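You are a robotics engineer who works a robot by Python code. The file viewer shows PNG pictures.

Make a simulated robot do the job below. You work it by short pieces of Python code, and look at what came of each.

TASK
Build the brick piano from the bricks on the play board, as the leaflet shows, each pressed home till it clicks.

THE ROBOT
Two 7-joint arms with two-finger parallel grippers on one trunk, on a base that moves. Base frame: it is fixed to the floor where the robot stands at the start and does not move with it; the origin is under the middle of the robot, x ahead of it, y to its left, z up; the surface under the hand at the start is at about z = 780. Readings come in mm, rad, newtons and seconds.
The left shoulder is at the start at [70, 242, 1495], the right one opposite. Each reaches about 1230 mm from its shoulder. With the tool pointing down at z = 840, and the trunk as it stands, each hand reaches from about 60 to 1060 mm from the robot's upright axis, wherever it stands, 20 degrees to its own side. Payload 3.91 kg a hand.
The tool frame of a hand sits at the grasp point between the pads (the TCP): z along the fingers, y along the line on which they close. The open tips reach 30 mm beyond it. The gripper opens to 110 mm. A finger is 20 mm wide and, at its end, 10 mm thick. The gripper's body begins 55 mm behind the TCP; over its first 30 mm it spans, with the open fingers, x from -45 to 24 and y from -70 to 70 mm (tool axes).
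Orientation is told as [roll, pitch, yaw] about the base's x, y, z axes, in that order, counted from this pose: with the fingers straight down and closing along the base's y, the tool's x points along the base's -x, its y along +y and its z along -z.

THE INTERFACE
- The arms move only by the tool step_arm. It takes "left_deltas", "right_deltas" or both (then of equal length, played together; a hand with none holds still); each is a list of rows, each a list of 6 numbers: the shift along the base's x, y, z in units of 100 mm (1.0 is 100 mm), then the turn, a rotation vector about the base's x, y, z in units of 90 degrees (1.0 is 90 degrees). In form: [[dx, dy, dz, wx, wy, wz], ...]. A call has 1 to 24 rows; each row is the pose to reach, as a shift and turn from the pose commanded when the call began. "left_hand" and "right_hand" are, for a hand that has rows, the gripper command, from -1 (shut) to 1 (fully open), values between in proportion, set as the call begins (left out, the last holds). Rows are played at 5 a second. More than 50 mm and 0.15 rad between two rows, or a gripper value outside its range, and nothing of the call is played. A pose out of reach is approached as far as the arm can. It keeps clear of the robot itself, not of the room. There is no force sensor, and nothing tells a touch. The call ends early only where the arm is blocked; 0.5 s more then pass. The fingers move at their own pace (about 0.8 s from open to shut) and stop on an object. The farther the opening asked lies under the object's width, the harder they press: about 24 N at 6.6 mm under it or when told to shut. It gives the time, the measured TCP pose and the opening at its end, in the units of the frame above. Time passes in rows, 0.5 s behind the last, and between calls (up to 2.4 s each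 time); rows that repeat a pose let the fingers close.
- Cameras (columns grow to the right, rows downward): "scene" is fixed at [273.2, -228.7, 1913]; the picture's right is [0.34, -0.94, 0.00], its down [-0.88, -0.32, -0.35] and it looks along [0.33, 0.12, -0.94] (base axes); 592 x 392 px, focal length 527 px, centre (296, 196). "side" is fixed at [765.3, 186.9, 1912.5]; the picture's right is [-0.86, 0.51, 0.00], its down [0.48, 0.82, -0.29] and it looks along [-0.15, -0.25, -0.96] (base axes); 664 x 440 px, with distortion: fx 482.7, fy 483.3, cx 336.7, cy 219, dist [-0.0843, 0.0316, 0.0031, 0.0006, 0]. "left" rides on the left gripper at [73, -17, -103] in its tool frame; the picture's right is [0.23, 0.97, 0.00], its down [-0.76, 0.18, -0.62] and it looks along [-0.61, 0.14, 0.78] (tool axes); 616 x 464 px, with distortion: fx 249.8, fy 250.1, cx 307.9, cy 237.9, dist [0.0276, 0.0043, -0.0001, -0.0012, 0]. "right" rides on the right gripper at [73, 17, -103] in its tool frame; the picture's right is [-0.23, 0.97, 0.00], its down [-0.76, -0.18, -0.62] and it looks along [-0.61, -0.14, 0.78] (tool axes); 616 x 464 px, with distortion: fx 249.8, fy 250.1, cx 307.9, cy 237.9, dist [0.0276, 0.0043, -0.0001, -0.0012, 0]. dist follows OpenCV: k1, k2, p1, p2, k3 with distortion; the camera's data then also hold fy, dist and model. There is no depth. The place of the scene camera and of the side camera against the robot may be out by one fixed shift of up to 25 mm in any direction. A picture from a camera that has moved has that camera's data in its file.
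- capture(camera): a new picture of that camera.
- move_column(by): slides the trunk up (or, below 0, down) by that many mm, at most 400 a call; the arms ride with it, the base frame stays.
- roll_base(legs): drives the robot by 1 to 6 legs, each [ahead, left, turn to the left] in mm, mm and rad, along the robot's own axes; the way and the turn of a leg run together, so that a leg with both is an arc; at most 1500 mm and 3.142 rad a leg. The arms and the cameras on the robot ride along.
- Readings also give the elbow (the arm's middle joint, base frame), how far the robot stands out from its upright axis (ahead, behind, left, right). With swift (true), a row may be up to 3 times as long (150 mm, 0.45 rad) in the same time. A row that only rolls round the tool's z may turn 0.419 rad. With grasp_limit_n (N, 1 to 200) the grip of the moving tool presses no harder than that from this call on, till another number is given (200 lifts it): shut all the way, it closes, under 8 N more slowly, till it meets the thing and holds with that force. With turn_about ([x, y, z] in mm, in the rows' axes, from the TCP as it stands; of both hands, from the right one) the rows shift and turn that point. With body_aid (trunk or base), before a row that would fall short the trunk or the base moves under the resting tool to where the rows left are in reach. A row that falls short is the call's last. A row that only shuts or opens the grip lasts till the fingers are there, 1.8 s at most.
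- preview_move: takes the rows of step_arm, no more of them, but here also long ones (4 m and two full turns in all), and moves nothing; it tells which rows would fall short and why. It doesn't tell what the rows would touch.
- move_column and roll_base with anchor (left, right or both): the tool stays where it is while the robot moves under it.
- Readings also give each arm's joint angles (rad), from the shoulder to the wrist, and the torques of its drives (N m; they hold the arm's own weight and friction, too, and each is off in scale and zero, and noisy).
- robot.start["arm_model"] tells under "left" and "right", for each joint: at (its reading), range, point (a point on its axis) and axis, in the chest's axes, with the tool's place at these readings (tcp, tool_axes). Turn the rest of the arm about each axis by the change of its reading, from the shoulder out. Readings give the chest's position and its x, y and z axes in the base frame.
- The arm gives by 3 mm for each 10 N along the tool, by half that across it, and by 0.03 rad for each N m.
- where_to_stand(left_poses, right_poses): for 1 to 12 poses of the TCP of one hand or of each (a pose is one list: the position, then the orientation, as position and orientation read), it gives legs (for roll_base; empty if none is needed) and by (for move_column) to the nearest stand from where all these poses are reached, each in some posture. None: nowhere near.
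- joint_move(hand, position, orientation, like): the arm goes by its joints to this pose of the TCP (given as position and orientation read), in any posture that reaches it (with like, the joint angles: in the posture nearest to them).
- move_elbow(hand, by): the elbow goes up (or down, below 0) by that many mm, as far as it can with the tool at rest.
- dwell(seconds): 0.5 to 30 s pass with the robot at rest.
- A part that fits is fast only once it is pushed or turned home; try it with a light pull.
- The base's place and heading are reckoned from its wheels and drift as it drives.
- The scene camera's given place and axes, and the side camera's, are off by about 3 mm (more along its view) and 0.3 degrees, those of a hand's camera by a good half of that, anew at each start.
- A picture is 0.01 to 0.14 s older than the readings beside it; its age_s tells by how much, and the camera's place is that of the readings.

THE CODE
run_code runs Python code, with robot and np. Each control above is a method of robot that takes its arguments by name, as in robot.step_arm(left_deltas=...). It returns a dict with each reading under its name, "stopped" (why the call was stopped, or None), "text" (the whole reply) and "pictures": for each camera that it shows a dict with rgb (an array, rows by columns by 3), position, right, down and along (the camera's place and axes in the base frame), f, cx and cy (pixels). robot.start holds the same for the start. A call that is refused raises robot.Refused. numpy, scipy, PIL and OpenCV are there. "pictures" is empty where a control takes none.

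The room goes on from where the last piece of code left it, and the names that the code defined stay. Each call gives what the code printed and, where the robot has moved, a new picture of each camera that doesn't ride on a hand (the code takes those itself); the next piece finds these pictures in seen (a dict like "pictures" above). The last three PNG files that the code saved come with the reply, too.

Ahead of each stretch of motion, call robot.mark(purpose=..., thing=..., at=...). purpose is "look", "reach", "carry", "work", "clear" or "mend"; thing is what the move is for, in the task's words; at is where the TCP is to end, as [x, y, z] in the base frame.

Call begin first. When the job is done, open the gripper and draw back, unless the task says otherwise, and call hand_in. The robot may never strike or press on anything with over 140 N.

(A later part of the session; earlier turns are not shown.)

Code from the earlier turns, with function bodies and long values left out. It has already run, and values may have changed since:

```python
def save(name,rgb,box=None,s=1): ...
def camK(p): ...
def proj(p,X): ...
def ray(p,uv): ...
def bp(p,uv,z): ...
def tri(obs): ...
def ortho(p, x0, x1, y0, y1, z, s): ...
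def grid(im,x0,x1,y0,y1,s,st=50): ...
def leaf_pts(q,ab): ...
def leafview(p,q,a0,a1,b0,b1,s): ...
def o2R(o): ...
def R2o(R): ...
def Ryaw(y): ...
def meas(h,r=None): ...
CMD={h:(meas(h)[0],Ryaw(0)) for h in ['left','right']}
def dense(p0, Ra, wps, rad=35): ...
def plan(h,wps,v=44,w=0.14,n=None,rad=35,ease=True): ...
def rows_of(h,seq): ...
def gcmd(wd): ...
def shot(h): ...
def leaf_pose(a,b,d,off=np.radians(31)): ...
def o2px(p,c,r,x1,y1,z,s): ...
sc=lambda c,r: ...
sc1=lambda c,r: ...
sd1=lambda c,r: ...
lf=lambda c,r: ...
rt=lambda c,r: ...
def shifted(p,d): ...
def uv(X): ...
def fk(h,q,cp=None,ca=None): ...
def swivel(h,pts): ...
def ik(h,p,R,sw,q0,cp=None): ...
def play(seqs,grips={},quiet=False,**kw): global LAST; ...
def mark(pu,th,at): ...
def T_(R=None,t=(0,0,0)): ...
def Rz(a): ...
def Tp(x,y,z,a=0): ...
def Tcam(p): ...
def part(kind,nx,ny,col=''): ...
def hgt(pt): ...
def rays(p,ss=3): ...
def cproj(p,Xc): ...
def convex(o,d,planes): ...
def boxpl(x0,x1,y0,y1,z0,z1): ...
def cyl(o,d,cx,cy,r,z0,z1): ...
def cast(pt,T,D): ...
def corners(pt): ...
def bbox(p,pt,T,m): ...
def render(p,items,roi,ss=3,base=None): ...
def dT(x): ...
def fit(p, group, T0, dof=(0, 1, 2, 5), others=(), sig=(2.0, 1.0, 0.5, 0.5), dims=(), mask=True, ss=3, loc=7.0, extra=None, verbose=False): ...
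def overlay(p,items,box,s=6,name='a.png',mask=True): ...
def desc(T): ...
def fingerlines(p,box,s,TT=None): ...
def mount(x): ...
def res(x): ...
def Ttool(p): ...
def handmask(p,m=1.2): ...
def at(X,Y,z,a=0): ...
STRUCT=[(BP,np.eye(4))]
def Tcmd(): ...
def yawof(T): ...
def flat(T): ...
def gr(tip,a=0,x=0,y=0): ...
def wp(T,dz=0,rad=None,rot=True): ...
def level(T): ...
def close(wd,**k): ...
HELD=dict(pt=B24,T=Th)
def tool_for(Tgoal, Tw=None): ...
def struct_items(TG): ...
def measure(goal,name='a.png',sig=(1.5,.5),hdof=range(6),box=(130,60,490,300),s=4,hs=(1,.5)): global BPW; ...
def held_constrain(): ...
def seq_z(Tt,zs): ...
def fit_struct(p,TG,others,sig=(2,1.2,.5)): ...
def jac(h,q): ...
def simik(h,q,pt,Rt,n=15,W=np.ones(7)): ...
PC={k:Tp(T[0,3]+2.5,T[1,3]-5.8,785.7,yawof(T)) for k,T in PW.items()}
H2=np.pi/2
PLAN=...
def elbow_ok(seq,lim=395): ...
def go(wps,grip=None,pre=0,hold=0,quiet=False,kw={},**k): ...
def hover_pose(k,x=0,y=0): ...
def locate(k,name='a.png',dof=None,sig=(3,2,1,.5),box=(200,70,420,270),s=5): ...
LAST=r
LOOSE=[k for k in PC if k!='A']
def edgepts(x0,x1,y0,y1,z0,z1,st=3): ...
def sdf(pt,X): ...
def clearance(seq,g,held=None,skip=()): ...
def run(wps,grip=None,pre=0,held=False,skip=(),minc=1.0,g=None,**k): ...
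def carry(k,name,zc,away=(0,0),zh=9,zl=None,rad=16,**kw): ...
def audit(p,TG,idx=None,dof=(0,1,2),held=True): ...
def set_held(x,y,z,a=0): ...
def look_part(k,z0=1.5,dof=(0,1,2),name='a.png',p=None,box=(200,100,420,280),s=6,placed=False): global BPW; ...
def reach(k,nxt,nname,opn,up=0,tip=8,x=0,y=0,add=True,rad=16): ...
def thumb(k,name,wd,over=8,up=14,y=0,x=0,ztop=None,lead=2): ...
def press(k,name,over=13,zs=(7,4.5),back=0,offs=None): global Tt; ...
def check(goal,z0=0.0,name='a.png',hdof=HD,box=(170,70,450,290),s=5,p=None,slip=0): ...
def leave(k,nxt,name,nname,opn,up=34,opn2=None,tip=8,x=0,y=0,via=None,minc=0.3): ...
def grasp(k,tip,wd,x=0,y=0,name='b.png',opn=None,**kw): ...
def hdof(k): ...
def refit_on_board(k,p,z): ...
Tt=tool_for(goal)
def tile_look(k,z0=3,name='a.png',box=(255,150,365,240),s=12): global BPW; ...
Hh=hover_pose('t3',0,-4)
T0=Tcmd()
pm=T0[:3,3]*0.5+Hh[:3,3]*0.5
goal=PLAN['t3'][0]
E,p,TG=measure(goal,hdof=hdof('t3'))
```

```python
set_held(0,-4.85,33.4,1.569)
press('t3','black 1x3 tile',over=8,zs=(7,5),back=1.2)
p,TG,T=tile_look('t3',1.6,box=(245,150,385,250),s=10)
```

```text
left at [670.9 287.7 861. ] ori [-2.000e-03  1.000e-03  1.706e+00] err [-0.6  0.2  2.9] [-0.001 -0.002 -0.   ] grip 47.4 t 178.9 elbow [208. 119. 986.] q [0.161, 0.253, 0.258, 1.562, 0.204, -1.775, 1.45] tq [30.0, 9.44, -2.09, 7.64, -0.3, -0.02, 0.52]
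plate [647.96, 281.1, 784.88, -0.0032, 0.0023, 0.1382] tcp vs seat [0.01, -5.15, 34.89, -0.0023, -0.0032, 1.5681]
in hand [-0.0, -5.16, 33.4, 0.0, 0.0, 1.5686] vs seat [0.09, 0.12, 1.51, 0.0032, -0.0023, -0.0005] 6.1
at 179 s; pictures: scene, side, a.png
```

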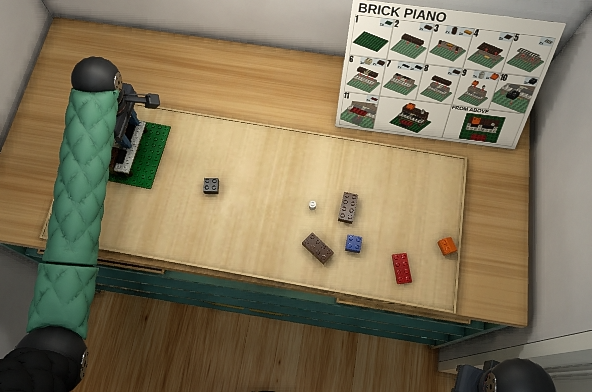

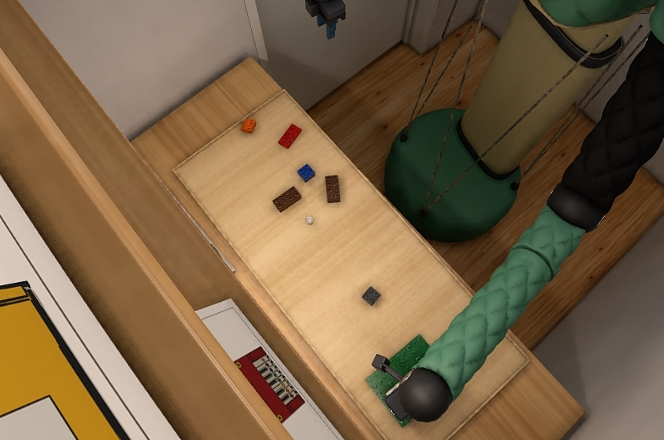

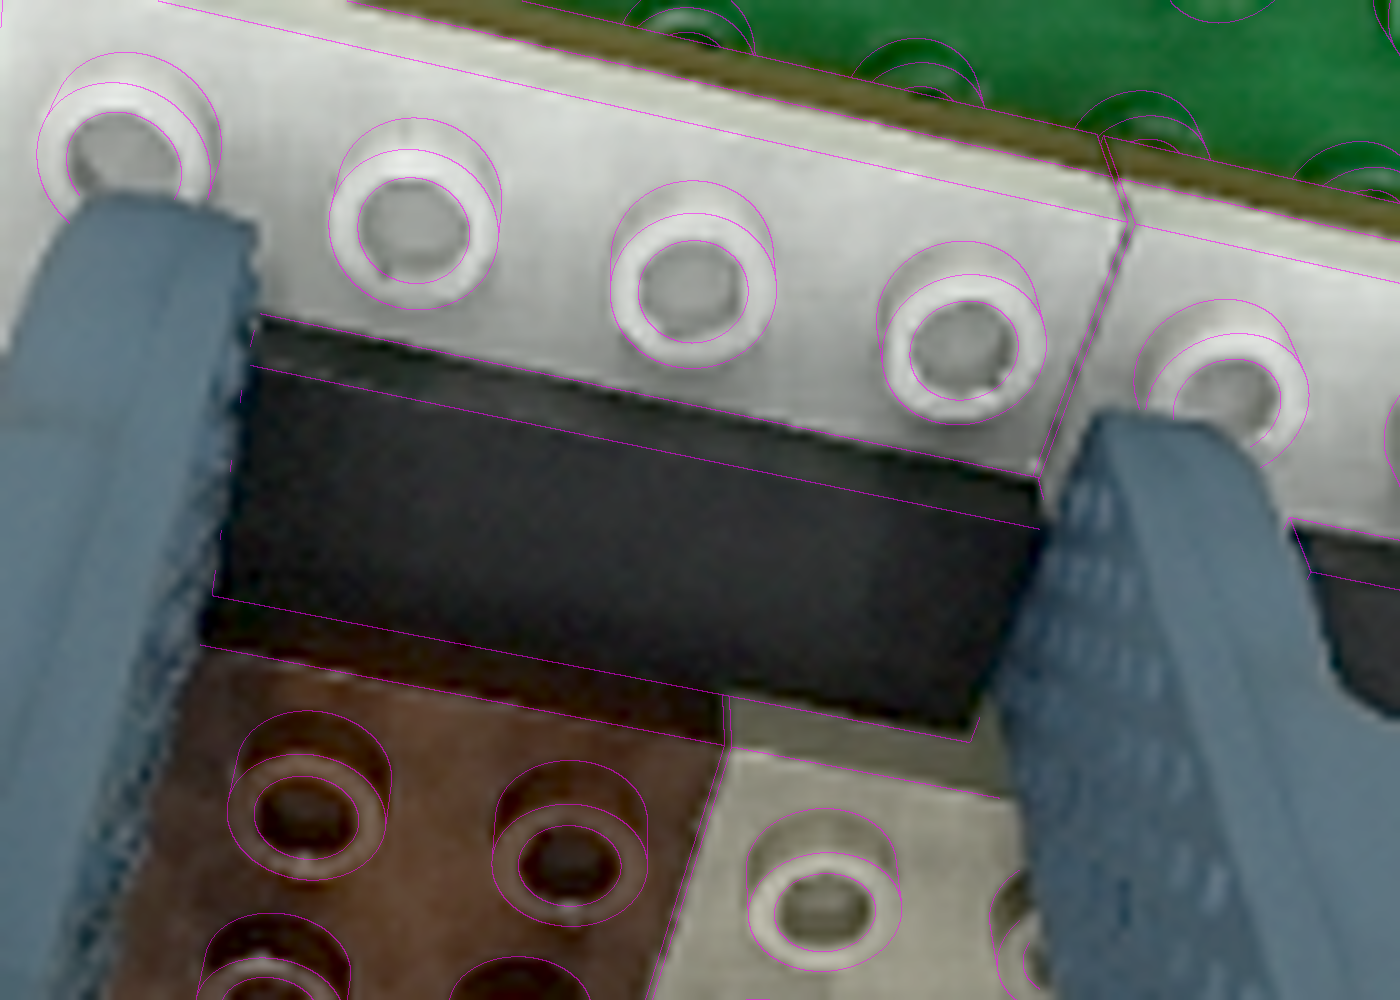

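```python
r=play({'left':[CMD['left']]+seq_z(Tt,[8.5])},{'left':52})
z,p,TG=look_part('t3',1.5,dof=(0,1,2,5))
if 1<z<2.6:
    thumb('t3','black 1x3 tile',20,over=10,y=-4.2,lead=3,up=20)
    z,p,TG=look_part('t3',0.4,dof=(0,1,2,5),name='b.png')
    audit(p,TG,idx=[13],dof=(2,),held=False)
```

```text
left at [669.  287.7 867.1] ori [0.    0.    1.707] err [-2.5  0.2  1.7] [0.    0.    0.001] grip 52.1 t 180.0 elbow [211. 121. 986.] q [0.162, 0.253, 0.26, 1.573, 0.204, -1.789, 1.45] tq [32.13, 11.06, -2.2, 8.59, -0.35, 0.08, 0.53]
plate [647.98, 281.61, 785.8, -0.0039, 0.0008, 0.1382] 9.0
t3 height if centred 1.64 free [0.05, 0.3, 1.09, 0.0, 0.0, -0.0012] [0.02 0.02 0.05 0.  ]
left at [669.9 289.3 884.5] ori [0.    0.    1.707] err [-1.3  0.5  4. ] [ 0.     0.    -0.002] grip 20.3 t 182.7 elbow [213. 124. 988.] q [0.166, 0.255, 0.267, 1.595, 0.204, -1.817, 1.449] tq [32.9, 11.36, -2.53, 7.45, -0.38, 0.16, 0.45]
plate [648.87, 281.27, 785.42, -0.0013, 0.0015, 0.1406] 9.8
t3 height if centred 0.69 free [-0.02, 0.32, -0.23, 0.0, 0.0, -0.0007] [0.01 0.01 0.06 0.  ]
part 13 tile off its seat by ([-0.0, 0.0, 0.38, 0.0, 0.0, -0.0], array([0.03], dtype=float32))
at 183 s; pictures: scene, side, a.png, b.png
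```

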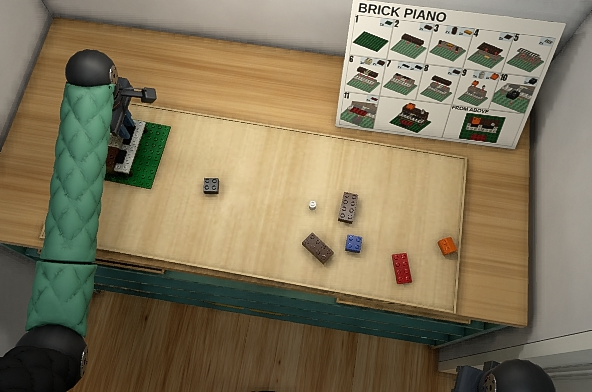

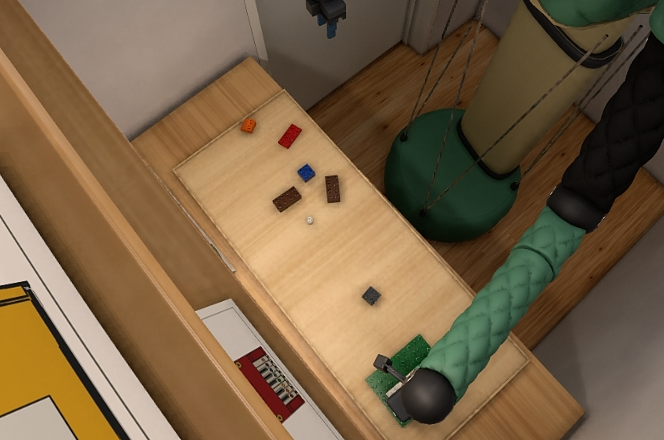

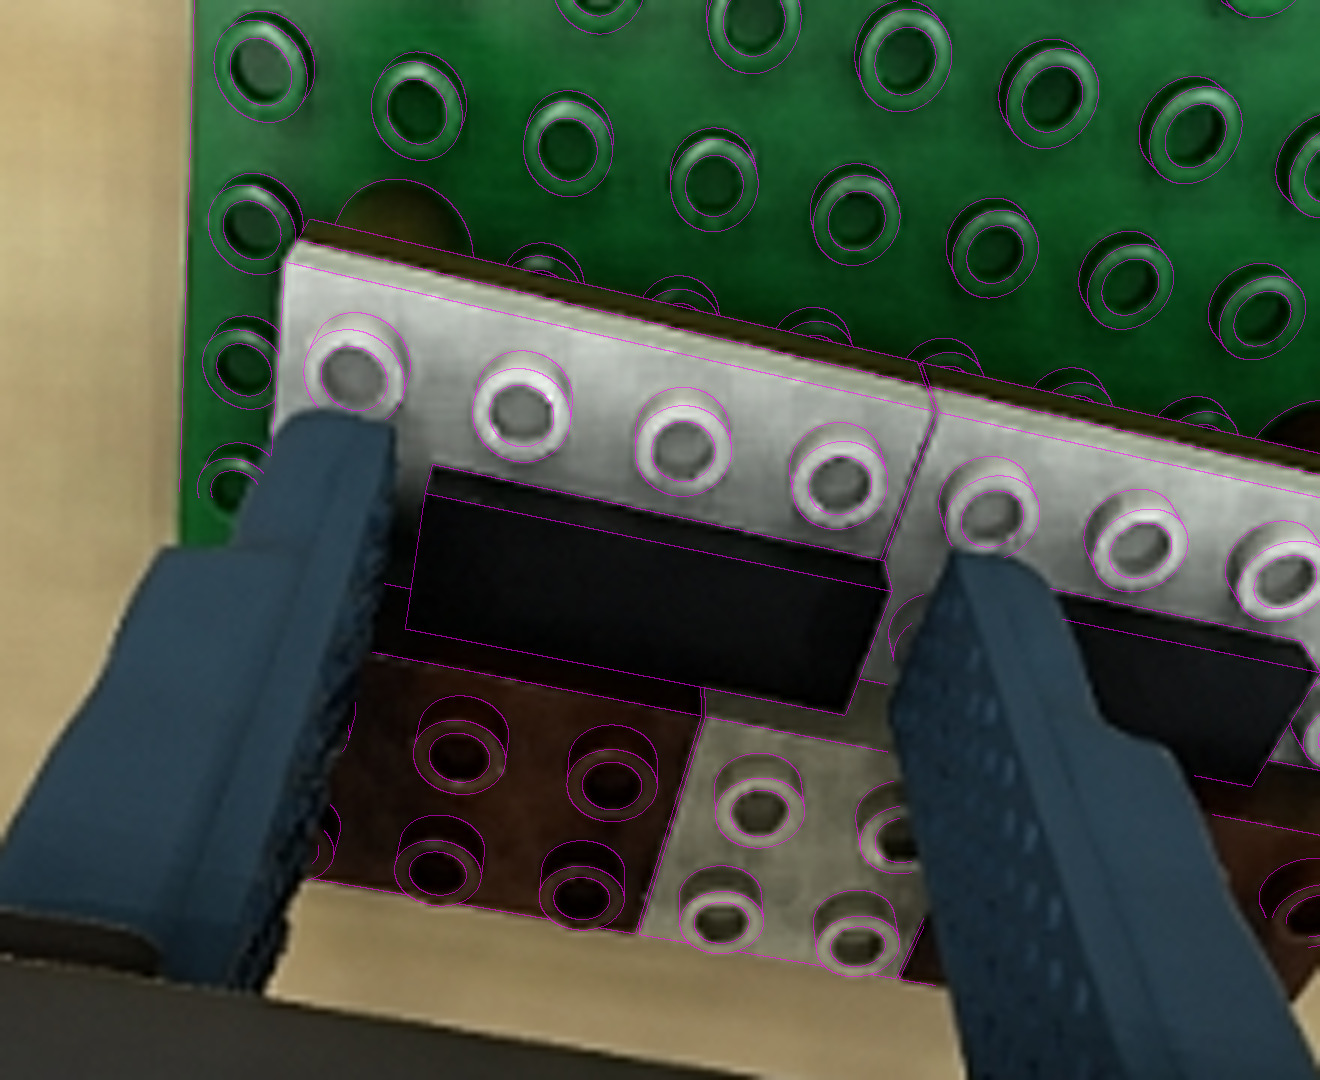

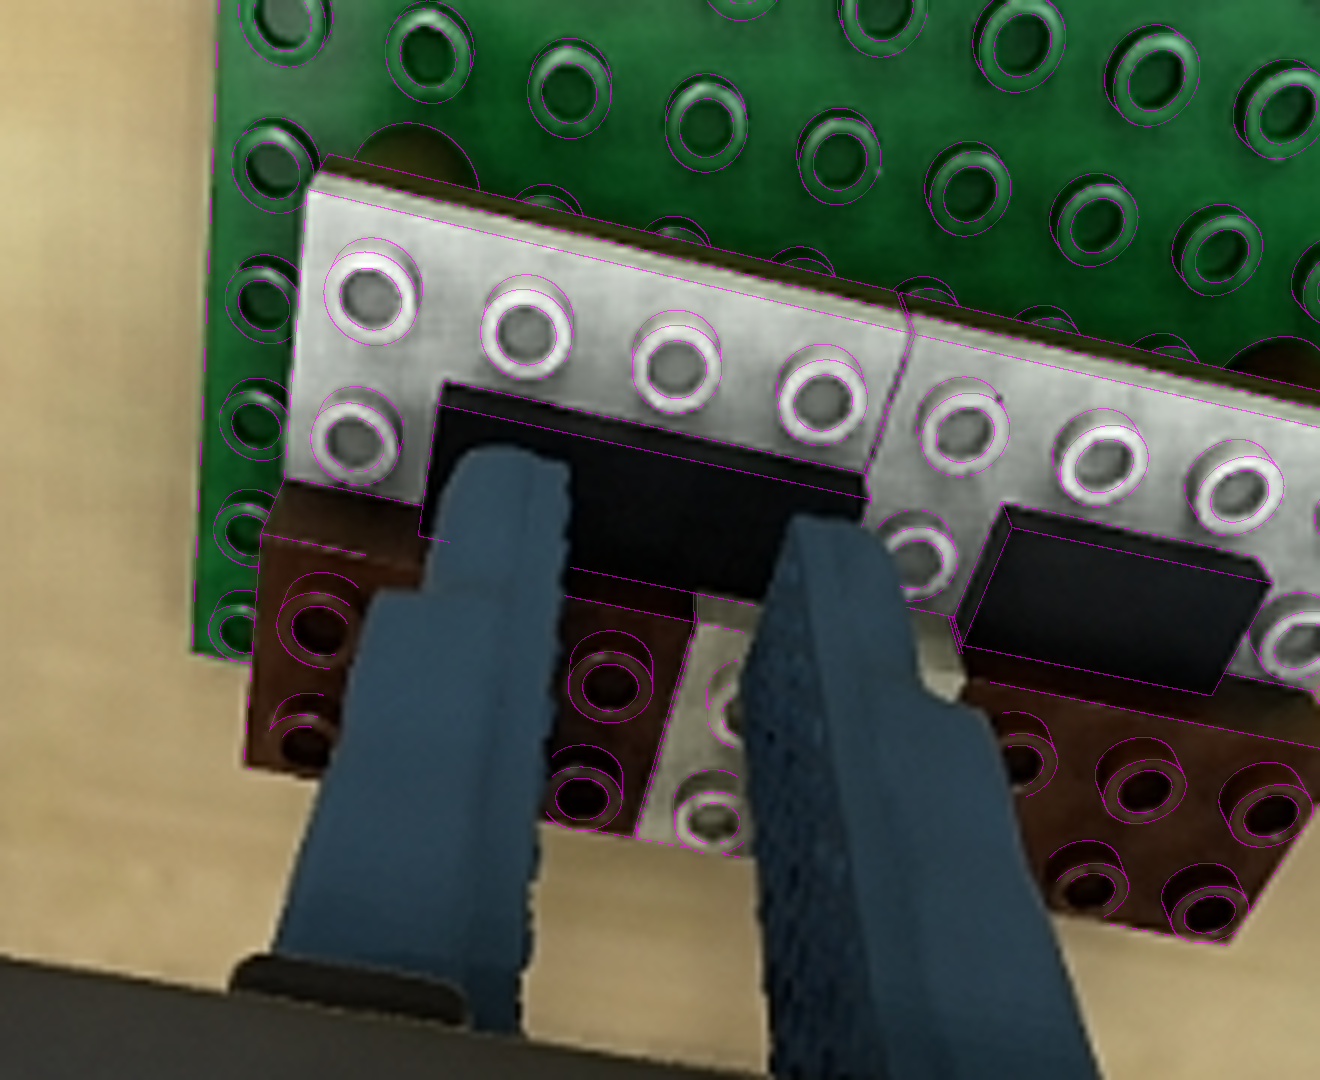

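```python
import inspect
from PIL import Image
a=robot.capture(camera='scene')['pictures']['scene']['rgb']; b=robot.capture(camera='side')['pictures']['side']['rgb']
Image.fromarray(a).resize((1184,784),Image.LANCZOS).save('s1.png'); Image.fromarray(b).resize((1328,880),Image.LANCZOS).save('s2.png')
print({k:(np.round(v[0][:3,3],1),v[1:]) for k,v in PLAN.items() if k in 'CDWONR'})
print(LOOSE, len(STRUCT), HELD.keys())
import os; print(os.listdir('.'))
```

```text
{'C': (array([-32. ,  32. ,  51.2]), (0,)), 'D': (array([32. , 32. , 51.2]), (0,)), 'W': (array([40. , 24. , 70.4]), (0,)), 'O': (array([-32. ,  32. ,  70.4]), (1.5707963267948966,)), 'N': (array([  0. , -48. ,   6.4]), (1.5707963267948966,)), 'R': (array([  0. , -48. ,  25.6]), (0,))}
['C', 'D', 'W', 'O', 'N', 'R', 'U'] 14 dict_keys(['pt', 'T', 'k'])
['now.json', '.link', 'r.png', 'leaf.png', '.new', 'a.png', '.mark', 'c.png', 'scene3.png', 'side_o.png', '.shown', 's2.png', 's1.png', 'l.png', 'printed.txt', 'pics', 'scene_o.png', 'b.png']
at 183 s; pictures: s1.png, s2.png
```

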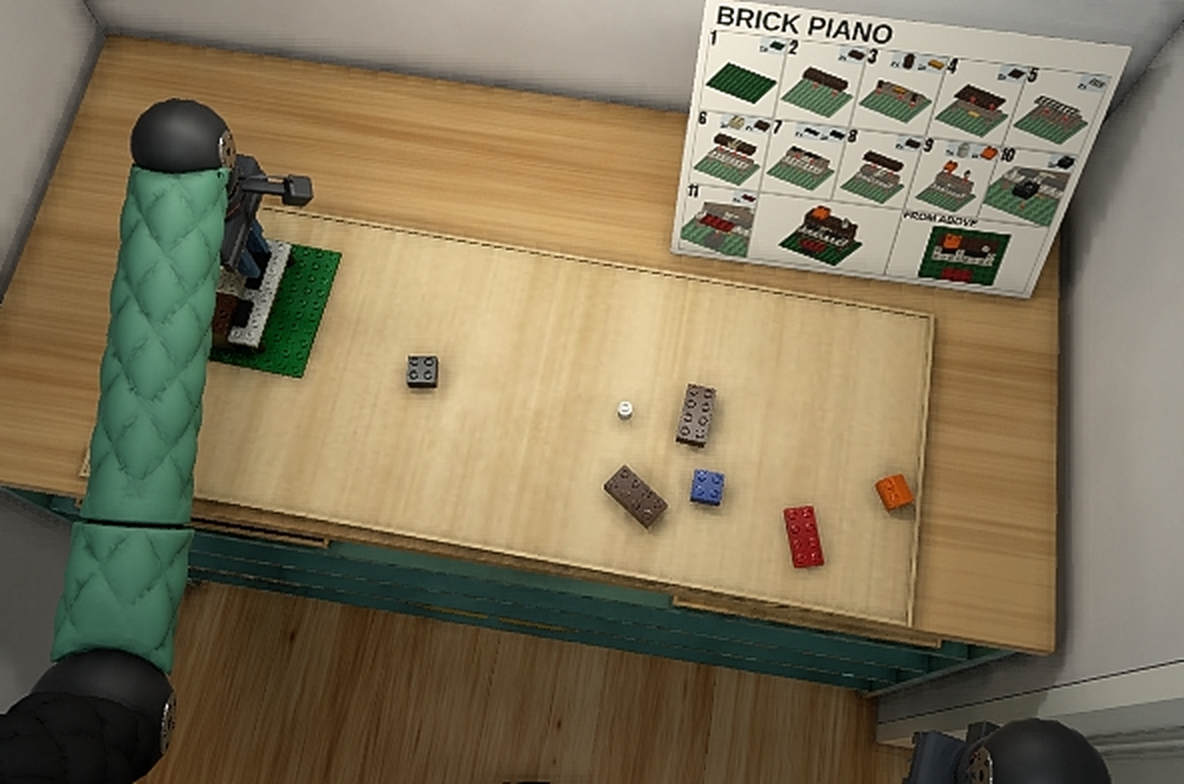

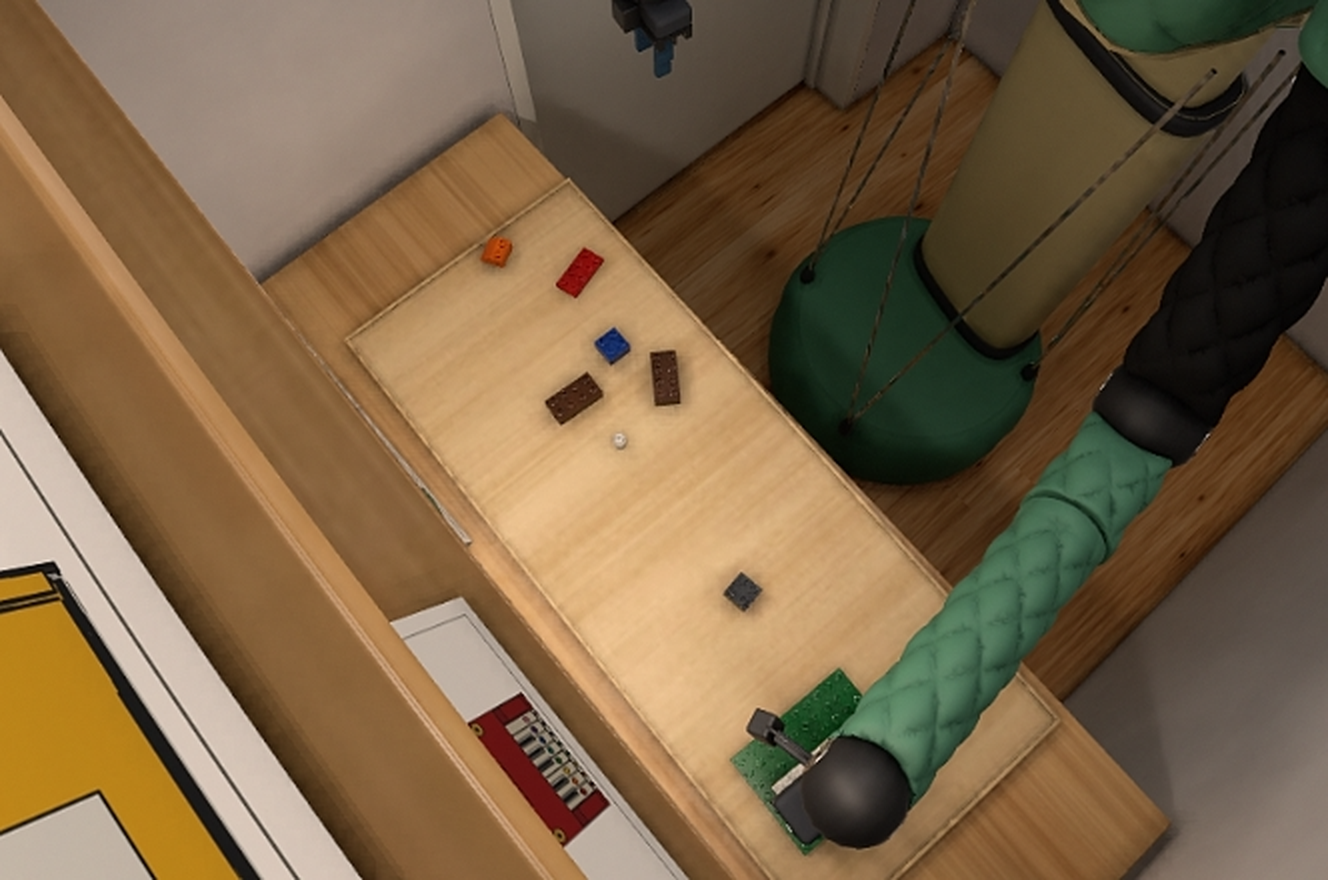

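View leaf.png

```text
The path leaf.png is not an absolute path, it should start with `/`. Maybe you meant /leaf.png?
```

```python
print(os.getcwd(), os.listdir('pics')[:10], len(os.listdir('pics')))
print(np.round(Tcmd(),3)); print(np.round(hover_pose('C'),2))
```

```text
/workdir/runs/start0 ['220_scene.json', '001_scene.png', '178_left.png', '090_scene.png', '090_side.json', '232_side.json', '142_left.json', '015_scene.json', '131_scene.png', '065_left.png'] 416
[[ 1.38000e-01 -9.90000e-01  0.00000e+00  6.71244e+02]
 [-9.90000e-01 -1.38000e-01  0.00000e+00  2.88835e+02]
 [ 0.00000e+00  0.00000e+00 -1.00000e+00  8.80548e+02]
 [ 0.00000e+00  0.00000e+00  0.00000e+00  1.00000e+00]]
[[-9.9000e-01 -1.1000e-01  0.0000e+00  6.8270e+02]
 [-1.1000e-01  9.9000e-01  0.0000e+00 -2.2265e+02]
 [ 0.0000e+00  0.0000e+00 -1.0000e+00  8.6219e+02]
 [ 0.0000e+00  0.0000e+00  0.0000e+00  1.0000e+00]]
at 183 s; pictures: none, as the robot has not moved
```

View /workdir/runs/start0/leaf.png

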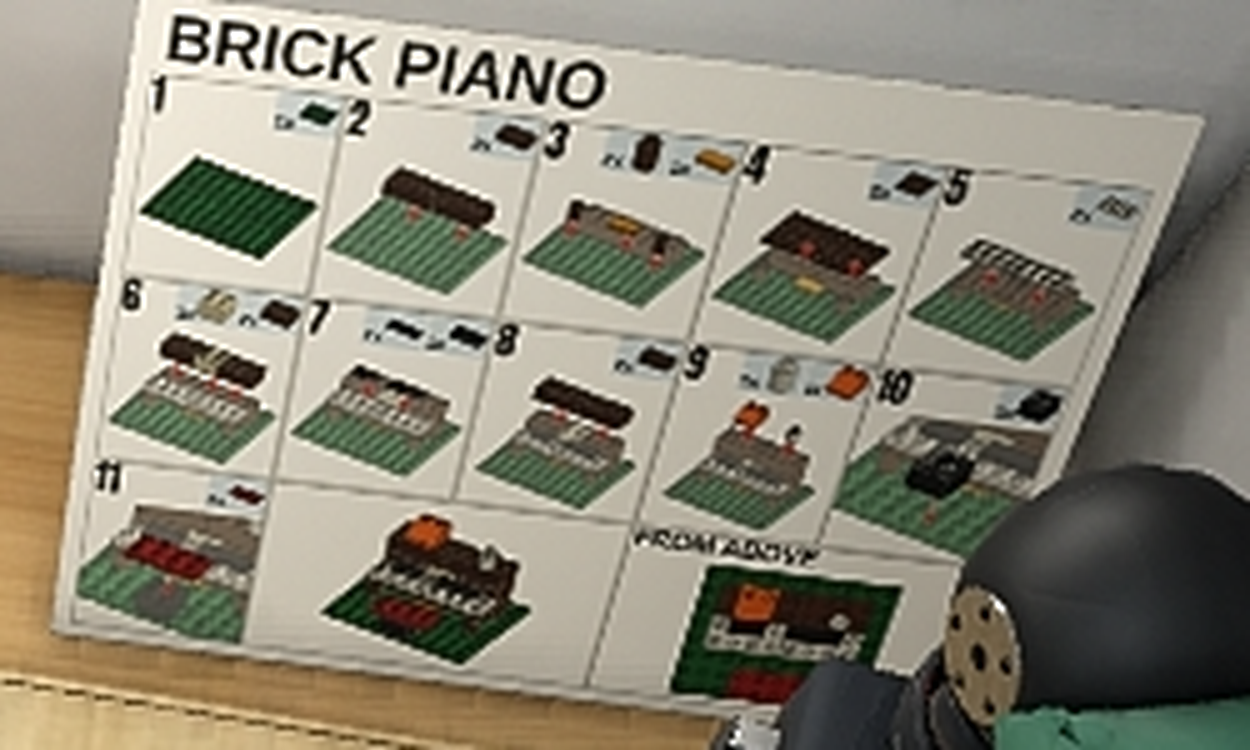

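```python
reach('t3','C','brown 2x4 brick',48,up=10)
p,T=locate('C',box=(180,70,440,290),name='c.png'); save('b.png',p['rgb'],s=2)
```

```text
14 rows, clearance {'finger': (13.8, 'S11', 0)} elbow 126.0
left at [ 681.  -223.6  864.7] ori [ 0.005 -0.003  0.113] err [-1.7 -1.   2.5] [ 0.005 -0.002  0.   ] grip 48.2 t 186.4 elbow [258.   4. 988.] q [0.3, 0.103, -0.574, 1.588, 0.246, -1.782, 0.702] tq [37.04, -5.19, -0.69, 8.22, -0.15, 0.01, 0.48]
C was [682.7, -222.65, 786.99, 0.0, 0.0, 0.1126] now [682.76, -222.56, 784.81, -0.0, -0.0, 0.1069] 7.7 [0.02 0.01 0.04 0.  ]
at 186 s; pictures: scene, side, c.png, b.png
```

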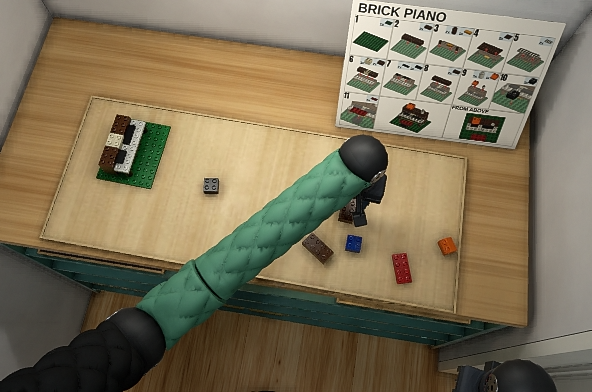

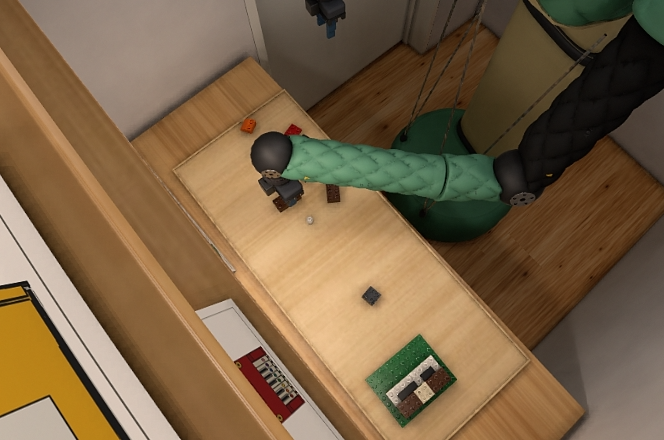

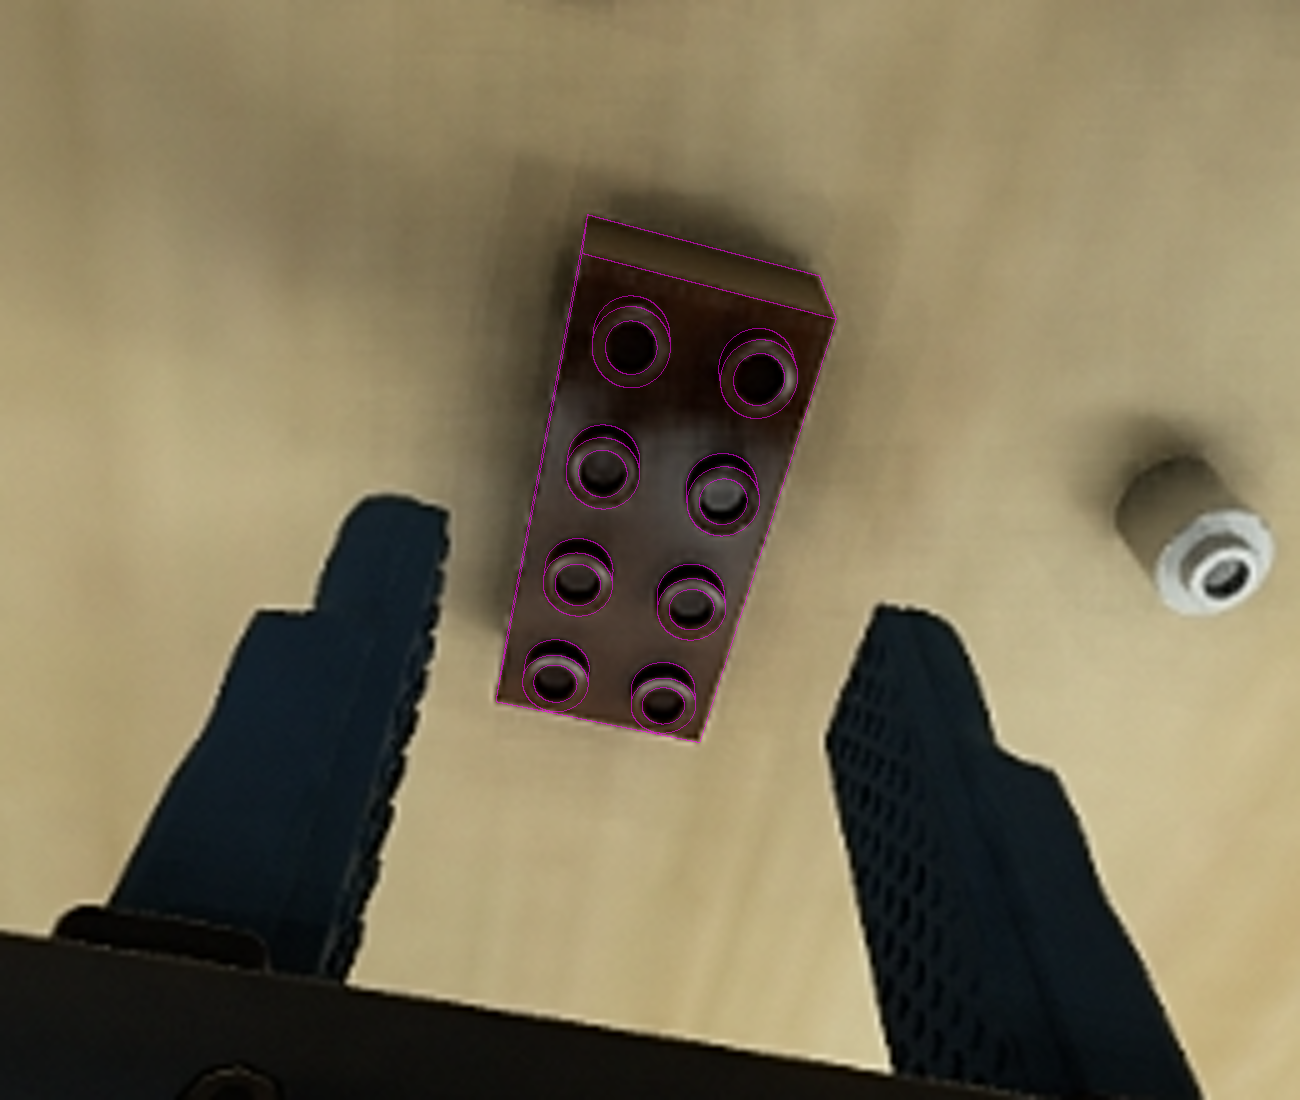

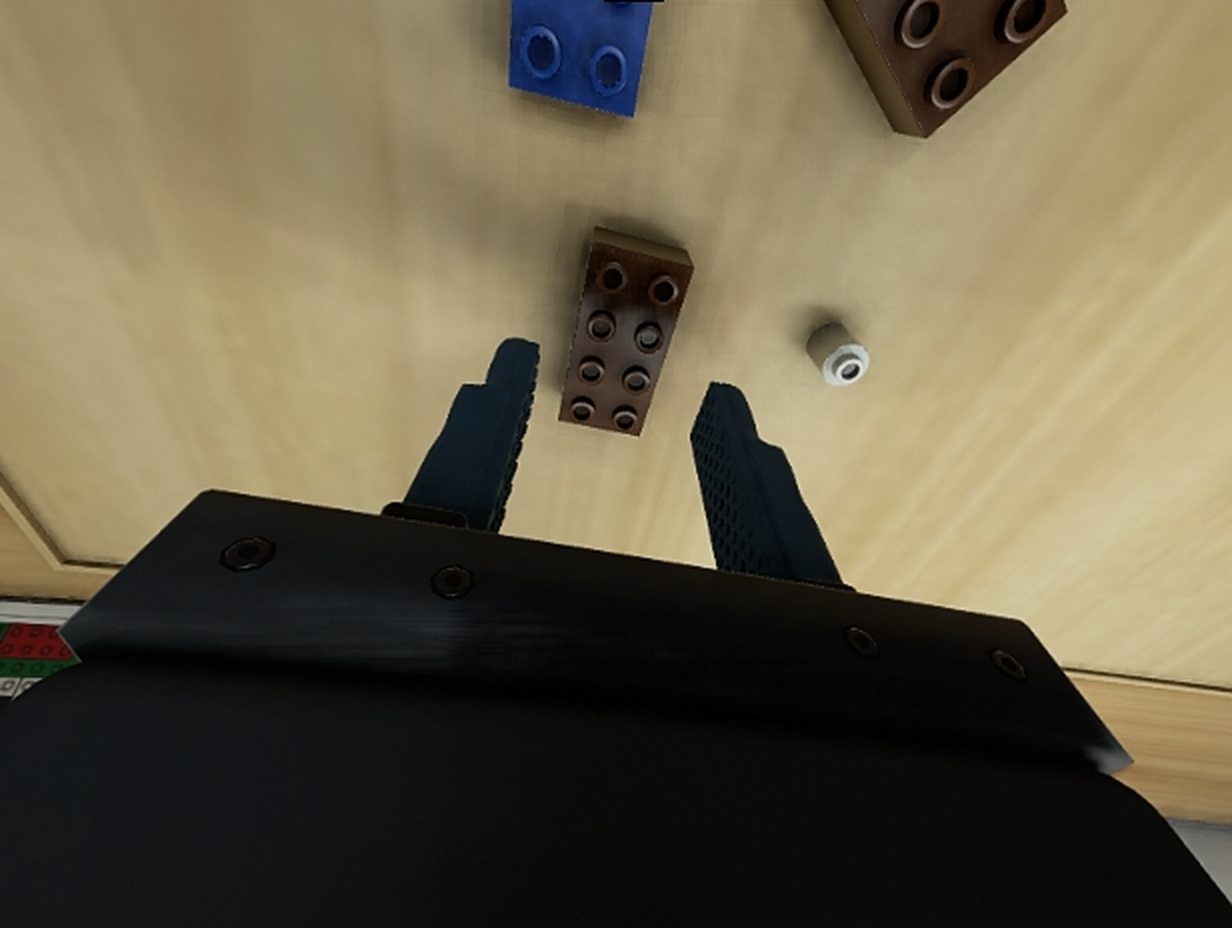

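```python
refit_on_board('C',p,785.3)
p=grasp('C',8,22)
```

```text
C [682.53, -222.66, 785.3, 0.0, 0.0, 0.1074]
3 rows, clearance {'finger': (30.5, 'W', 2)} elbow 5.0
left at [ 681.1 -224.4  824.6] ori [ 0.005 -0.001  0.113] err [-1.4 -1.7  1.3] [ 0.005 -0.     0.006] grip 48.2 t 187.4 elbow [258.   2. 984.] q [0.288, 0.098, -0.581, 1.522, 0.234, -1.709, 0.691] tq [37.2, -6.22, -1.38, 8.7, -0.38, -0.02, 0.6]
left at [ 680.2 -221.9  825.6] ori [-0.002 -0.002  0.107] err [-2.3  0.8  2.3] [-0.002 -0.002 -0.   ] grip 30.7 t 188.8 elbow [255.   4. 988.] q [0.288, 0.101, -0.579, 1.524, 0.239, -1.705, 0.684] tq [35.24, -5.83, -1.77, 6.69, -0.34, 0.12, 0.37]
in hand [-0.59, -0.05, 38.45, -0.0, 0.0, 0.0088] 6.4
at 189 s; pictures: scene, side, b.png
```

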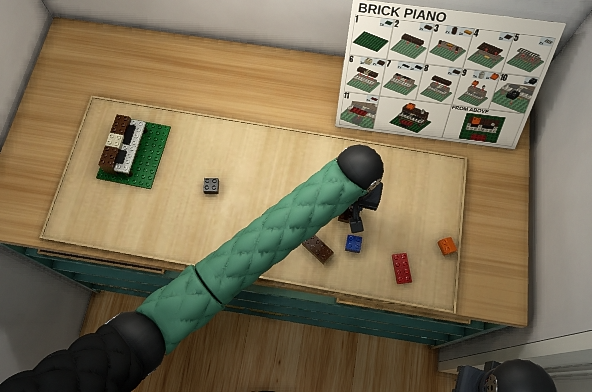

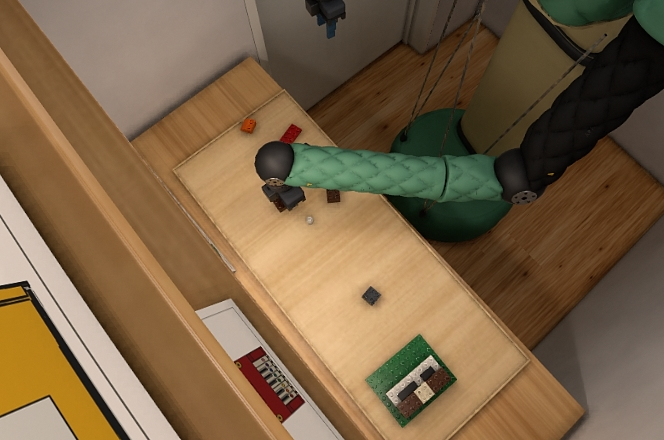

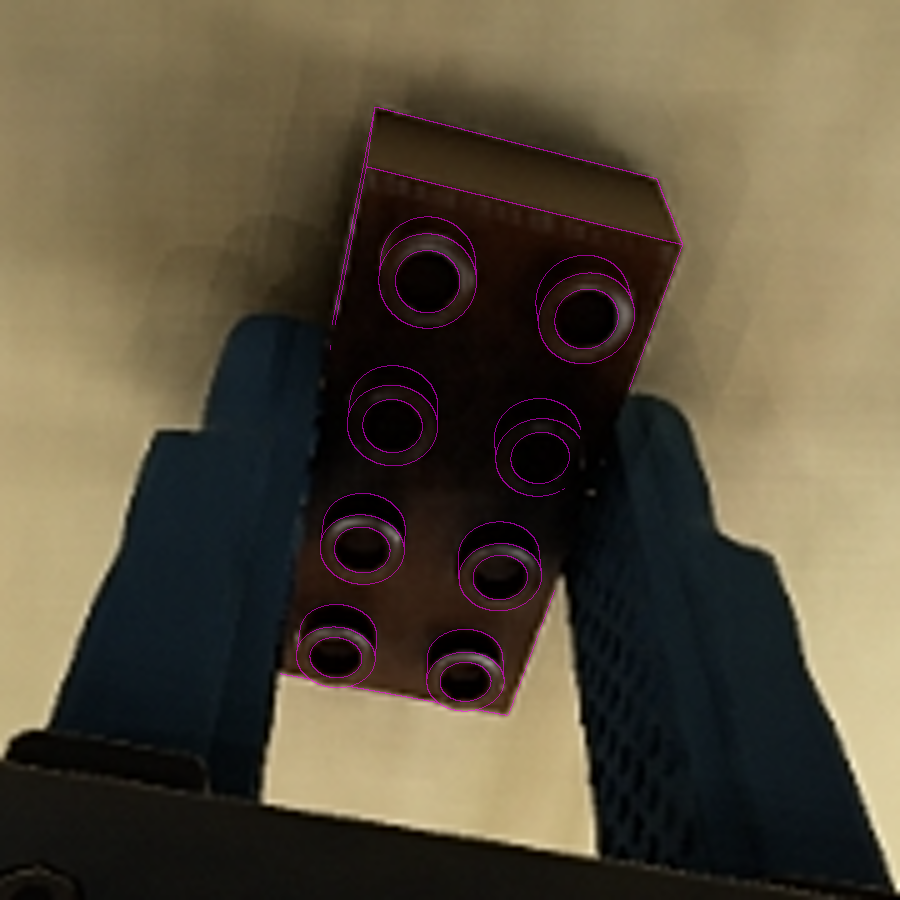

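```python
carry('C','brown 2x4 brick',30)
goal=PLAN['C'][0]; E,p,TG=measure(goal,hdof=hdof('C'))
```

```text
16 rows, clearance {'finger': (13.2, 'S10', 15), 'part': (4.5, 'S10', 15)} elbow 322.0
left at [610.6 307.2 885.2] ori [-0.001 -0.006  0.149] err [-1.6 -1.2  1.2] [-0.    -0.006 -0.   ] grip 30.7 t 193.0 elbow [ 160.  323. 1066.] q [-0.002, 0.668, -0.044, 1.71, 0.665, -1.644, 0.272] tq [23.96, 19.53, 3.39, 6.54, -0.36, 0.14, 0.44]
held [-0.67, -0.03, 38.53, -0.0, 0.0, 0.0122] 5.2 plate [648.82, 281.89, 785.35, 0.0003, 0.0067, 0.136] 9.9
part vs seat [-0.43, -0.72, 8.72, -0.0003, -0.0067, 0.0013]
at 193 s; pictures: scene, side, a.png
```

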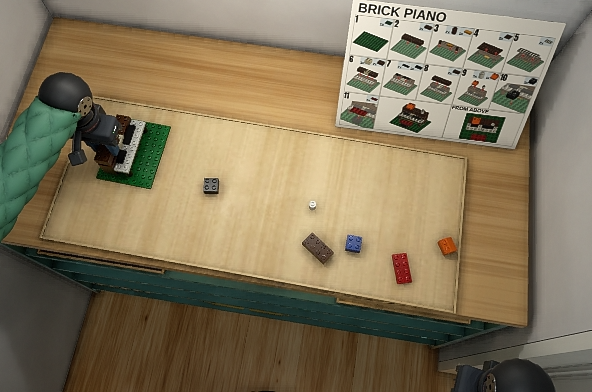

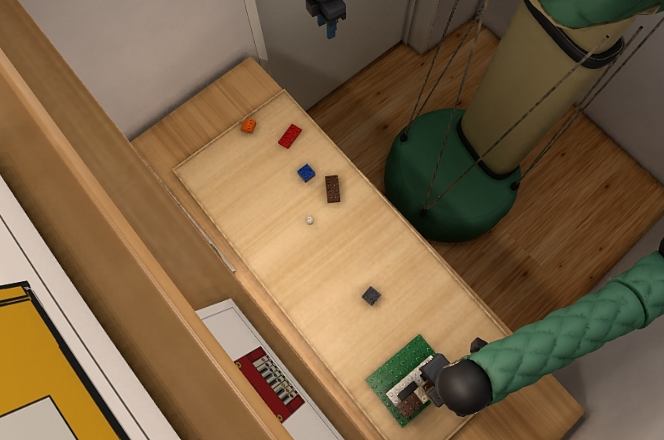

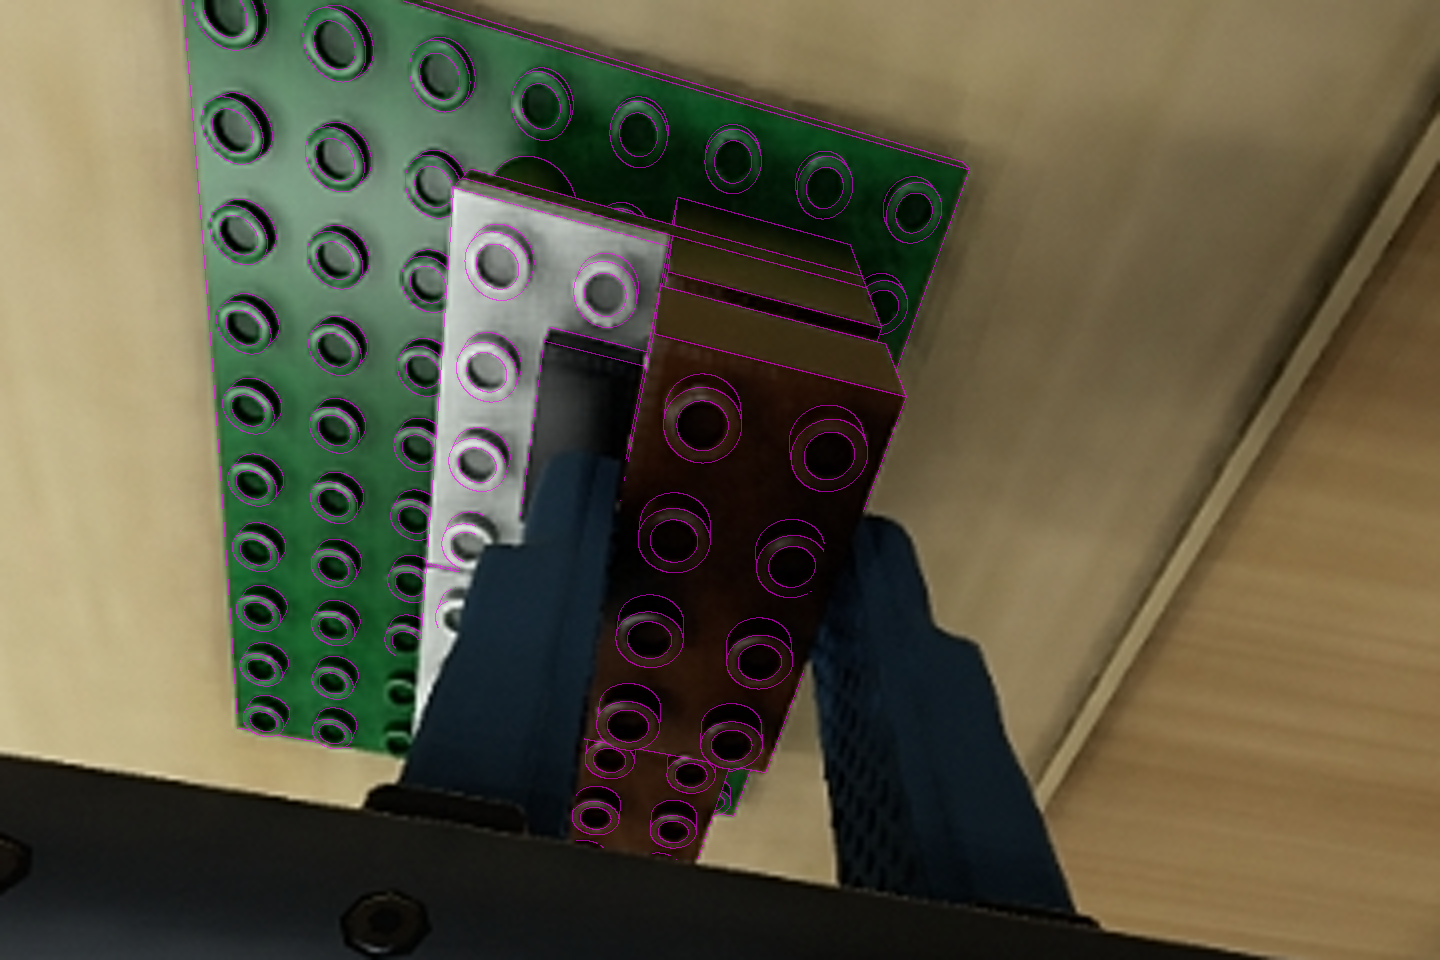

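```python
audit(p,TG,idx=[13],dof=(2,))
press('C','brown 2x4 brick',over=13,back=-1)
E,p,TG=check(goal,0,hdof=hdof('C'))
```

```text
part 13 tile off its seat by ([-0.0, -0.0, 0.37, 0.0, 0.0, 0.0], array([0.08], dtype=float32))
left at [611.6 309.8 874.7] ori [ 0.    -0.004  0.149] err [-0.9  0.6  0.4] [ 0.001 -0.004  0.001] grip 30.6 t 195.3 elbow [ 162.  321. 1066.] q [-0.002, 0.663, -0.051, 1.691, 0.66, -1.627, 0.265] tq [26.06, 19.76, 3.77, 7.03, -0.12, 0.08, 0.51]
held [0.1, -0.09, 35.99, 0.0018, -0.0069, 0.0093] 5.1 plate [647.74, 281.53, 787.16, -0.0019, 0.0068, 0.1359] 10.4
height if centred -0.01 free [0.09, 0.09, -0.2, 0.0, 0.0, 0.0029]
at 195 s; pictures: scene, side, a.png
```

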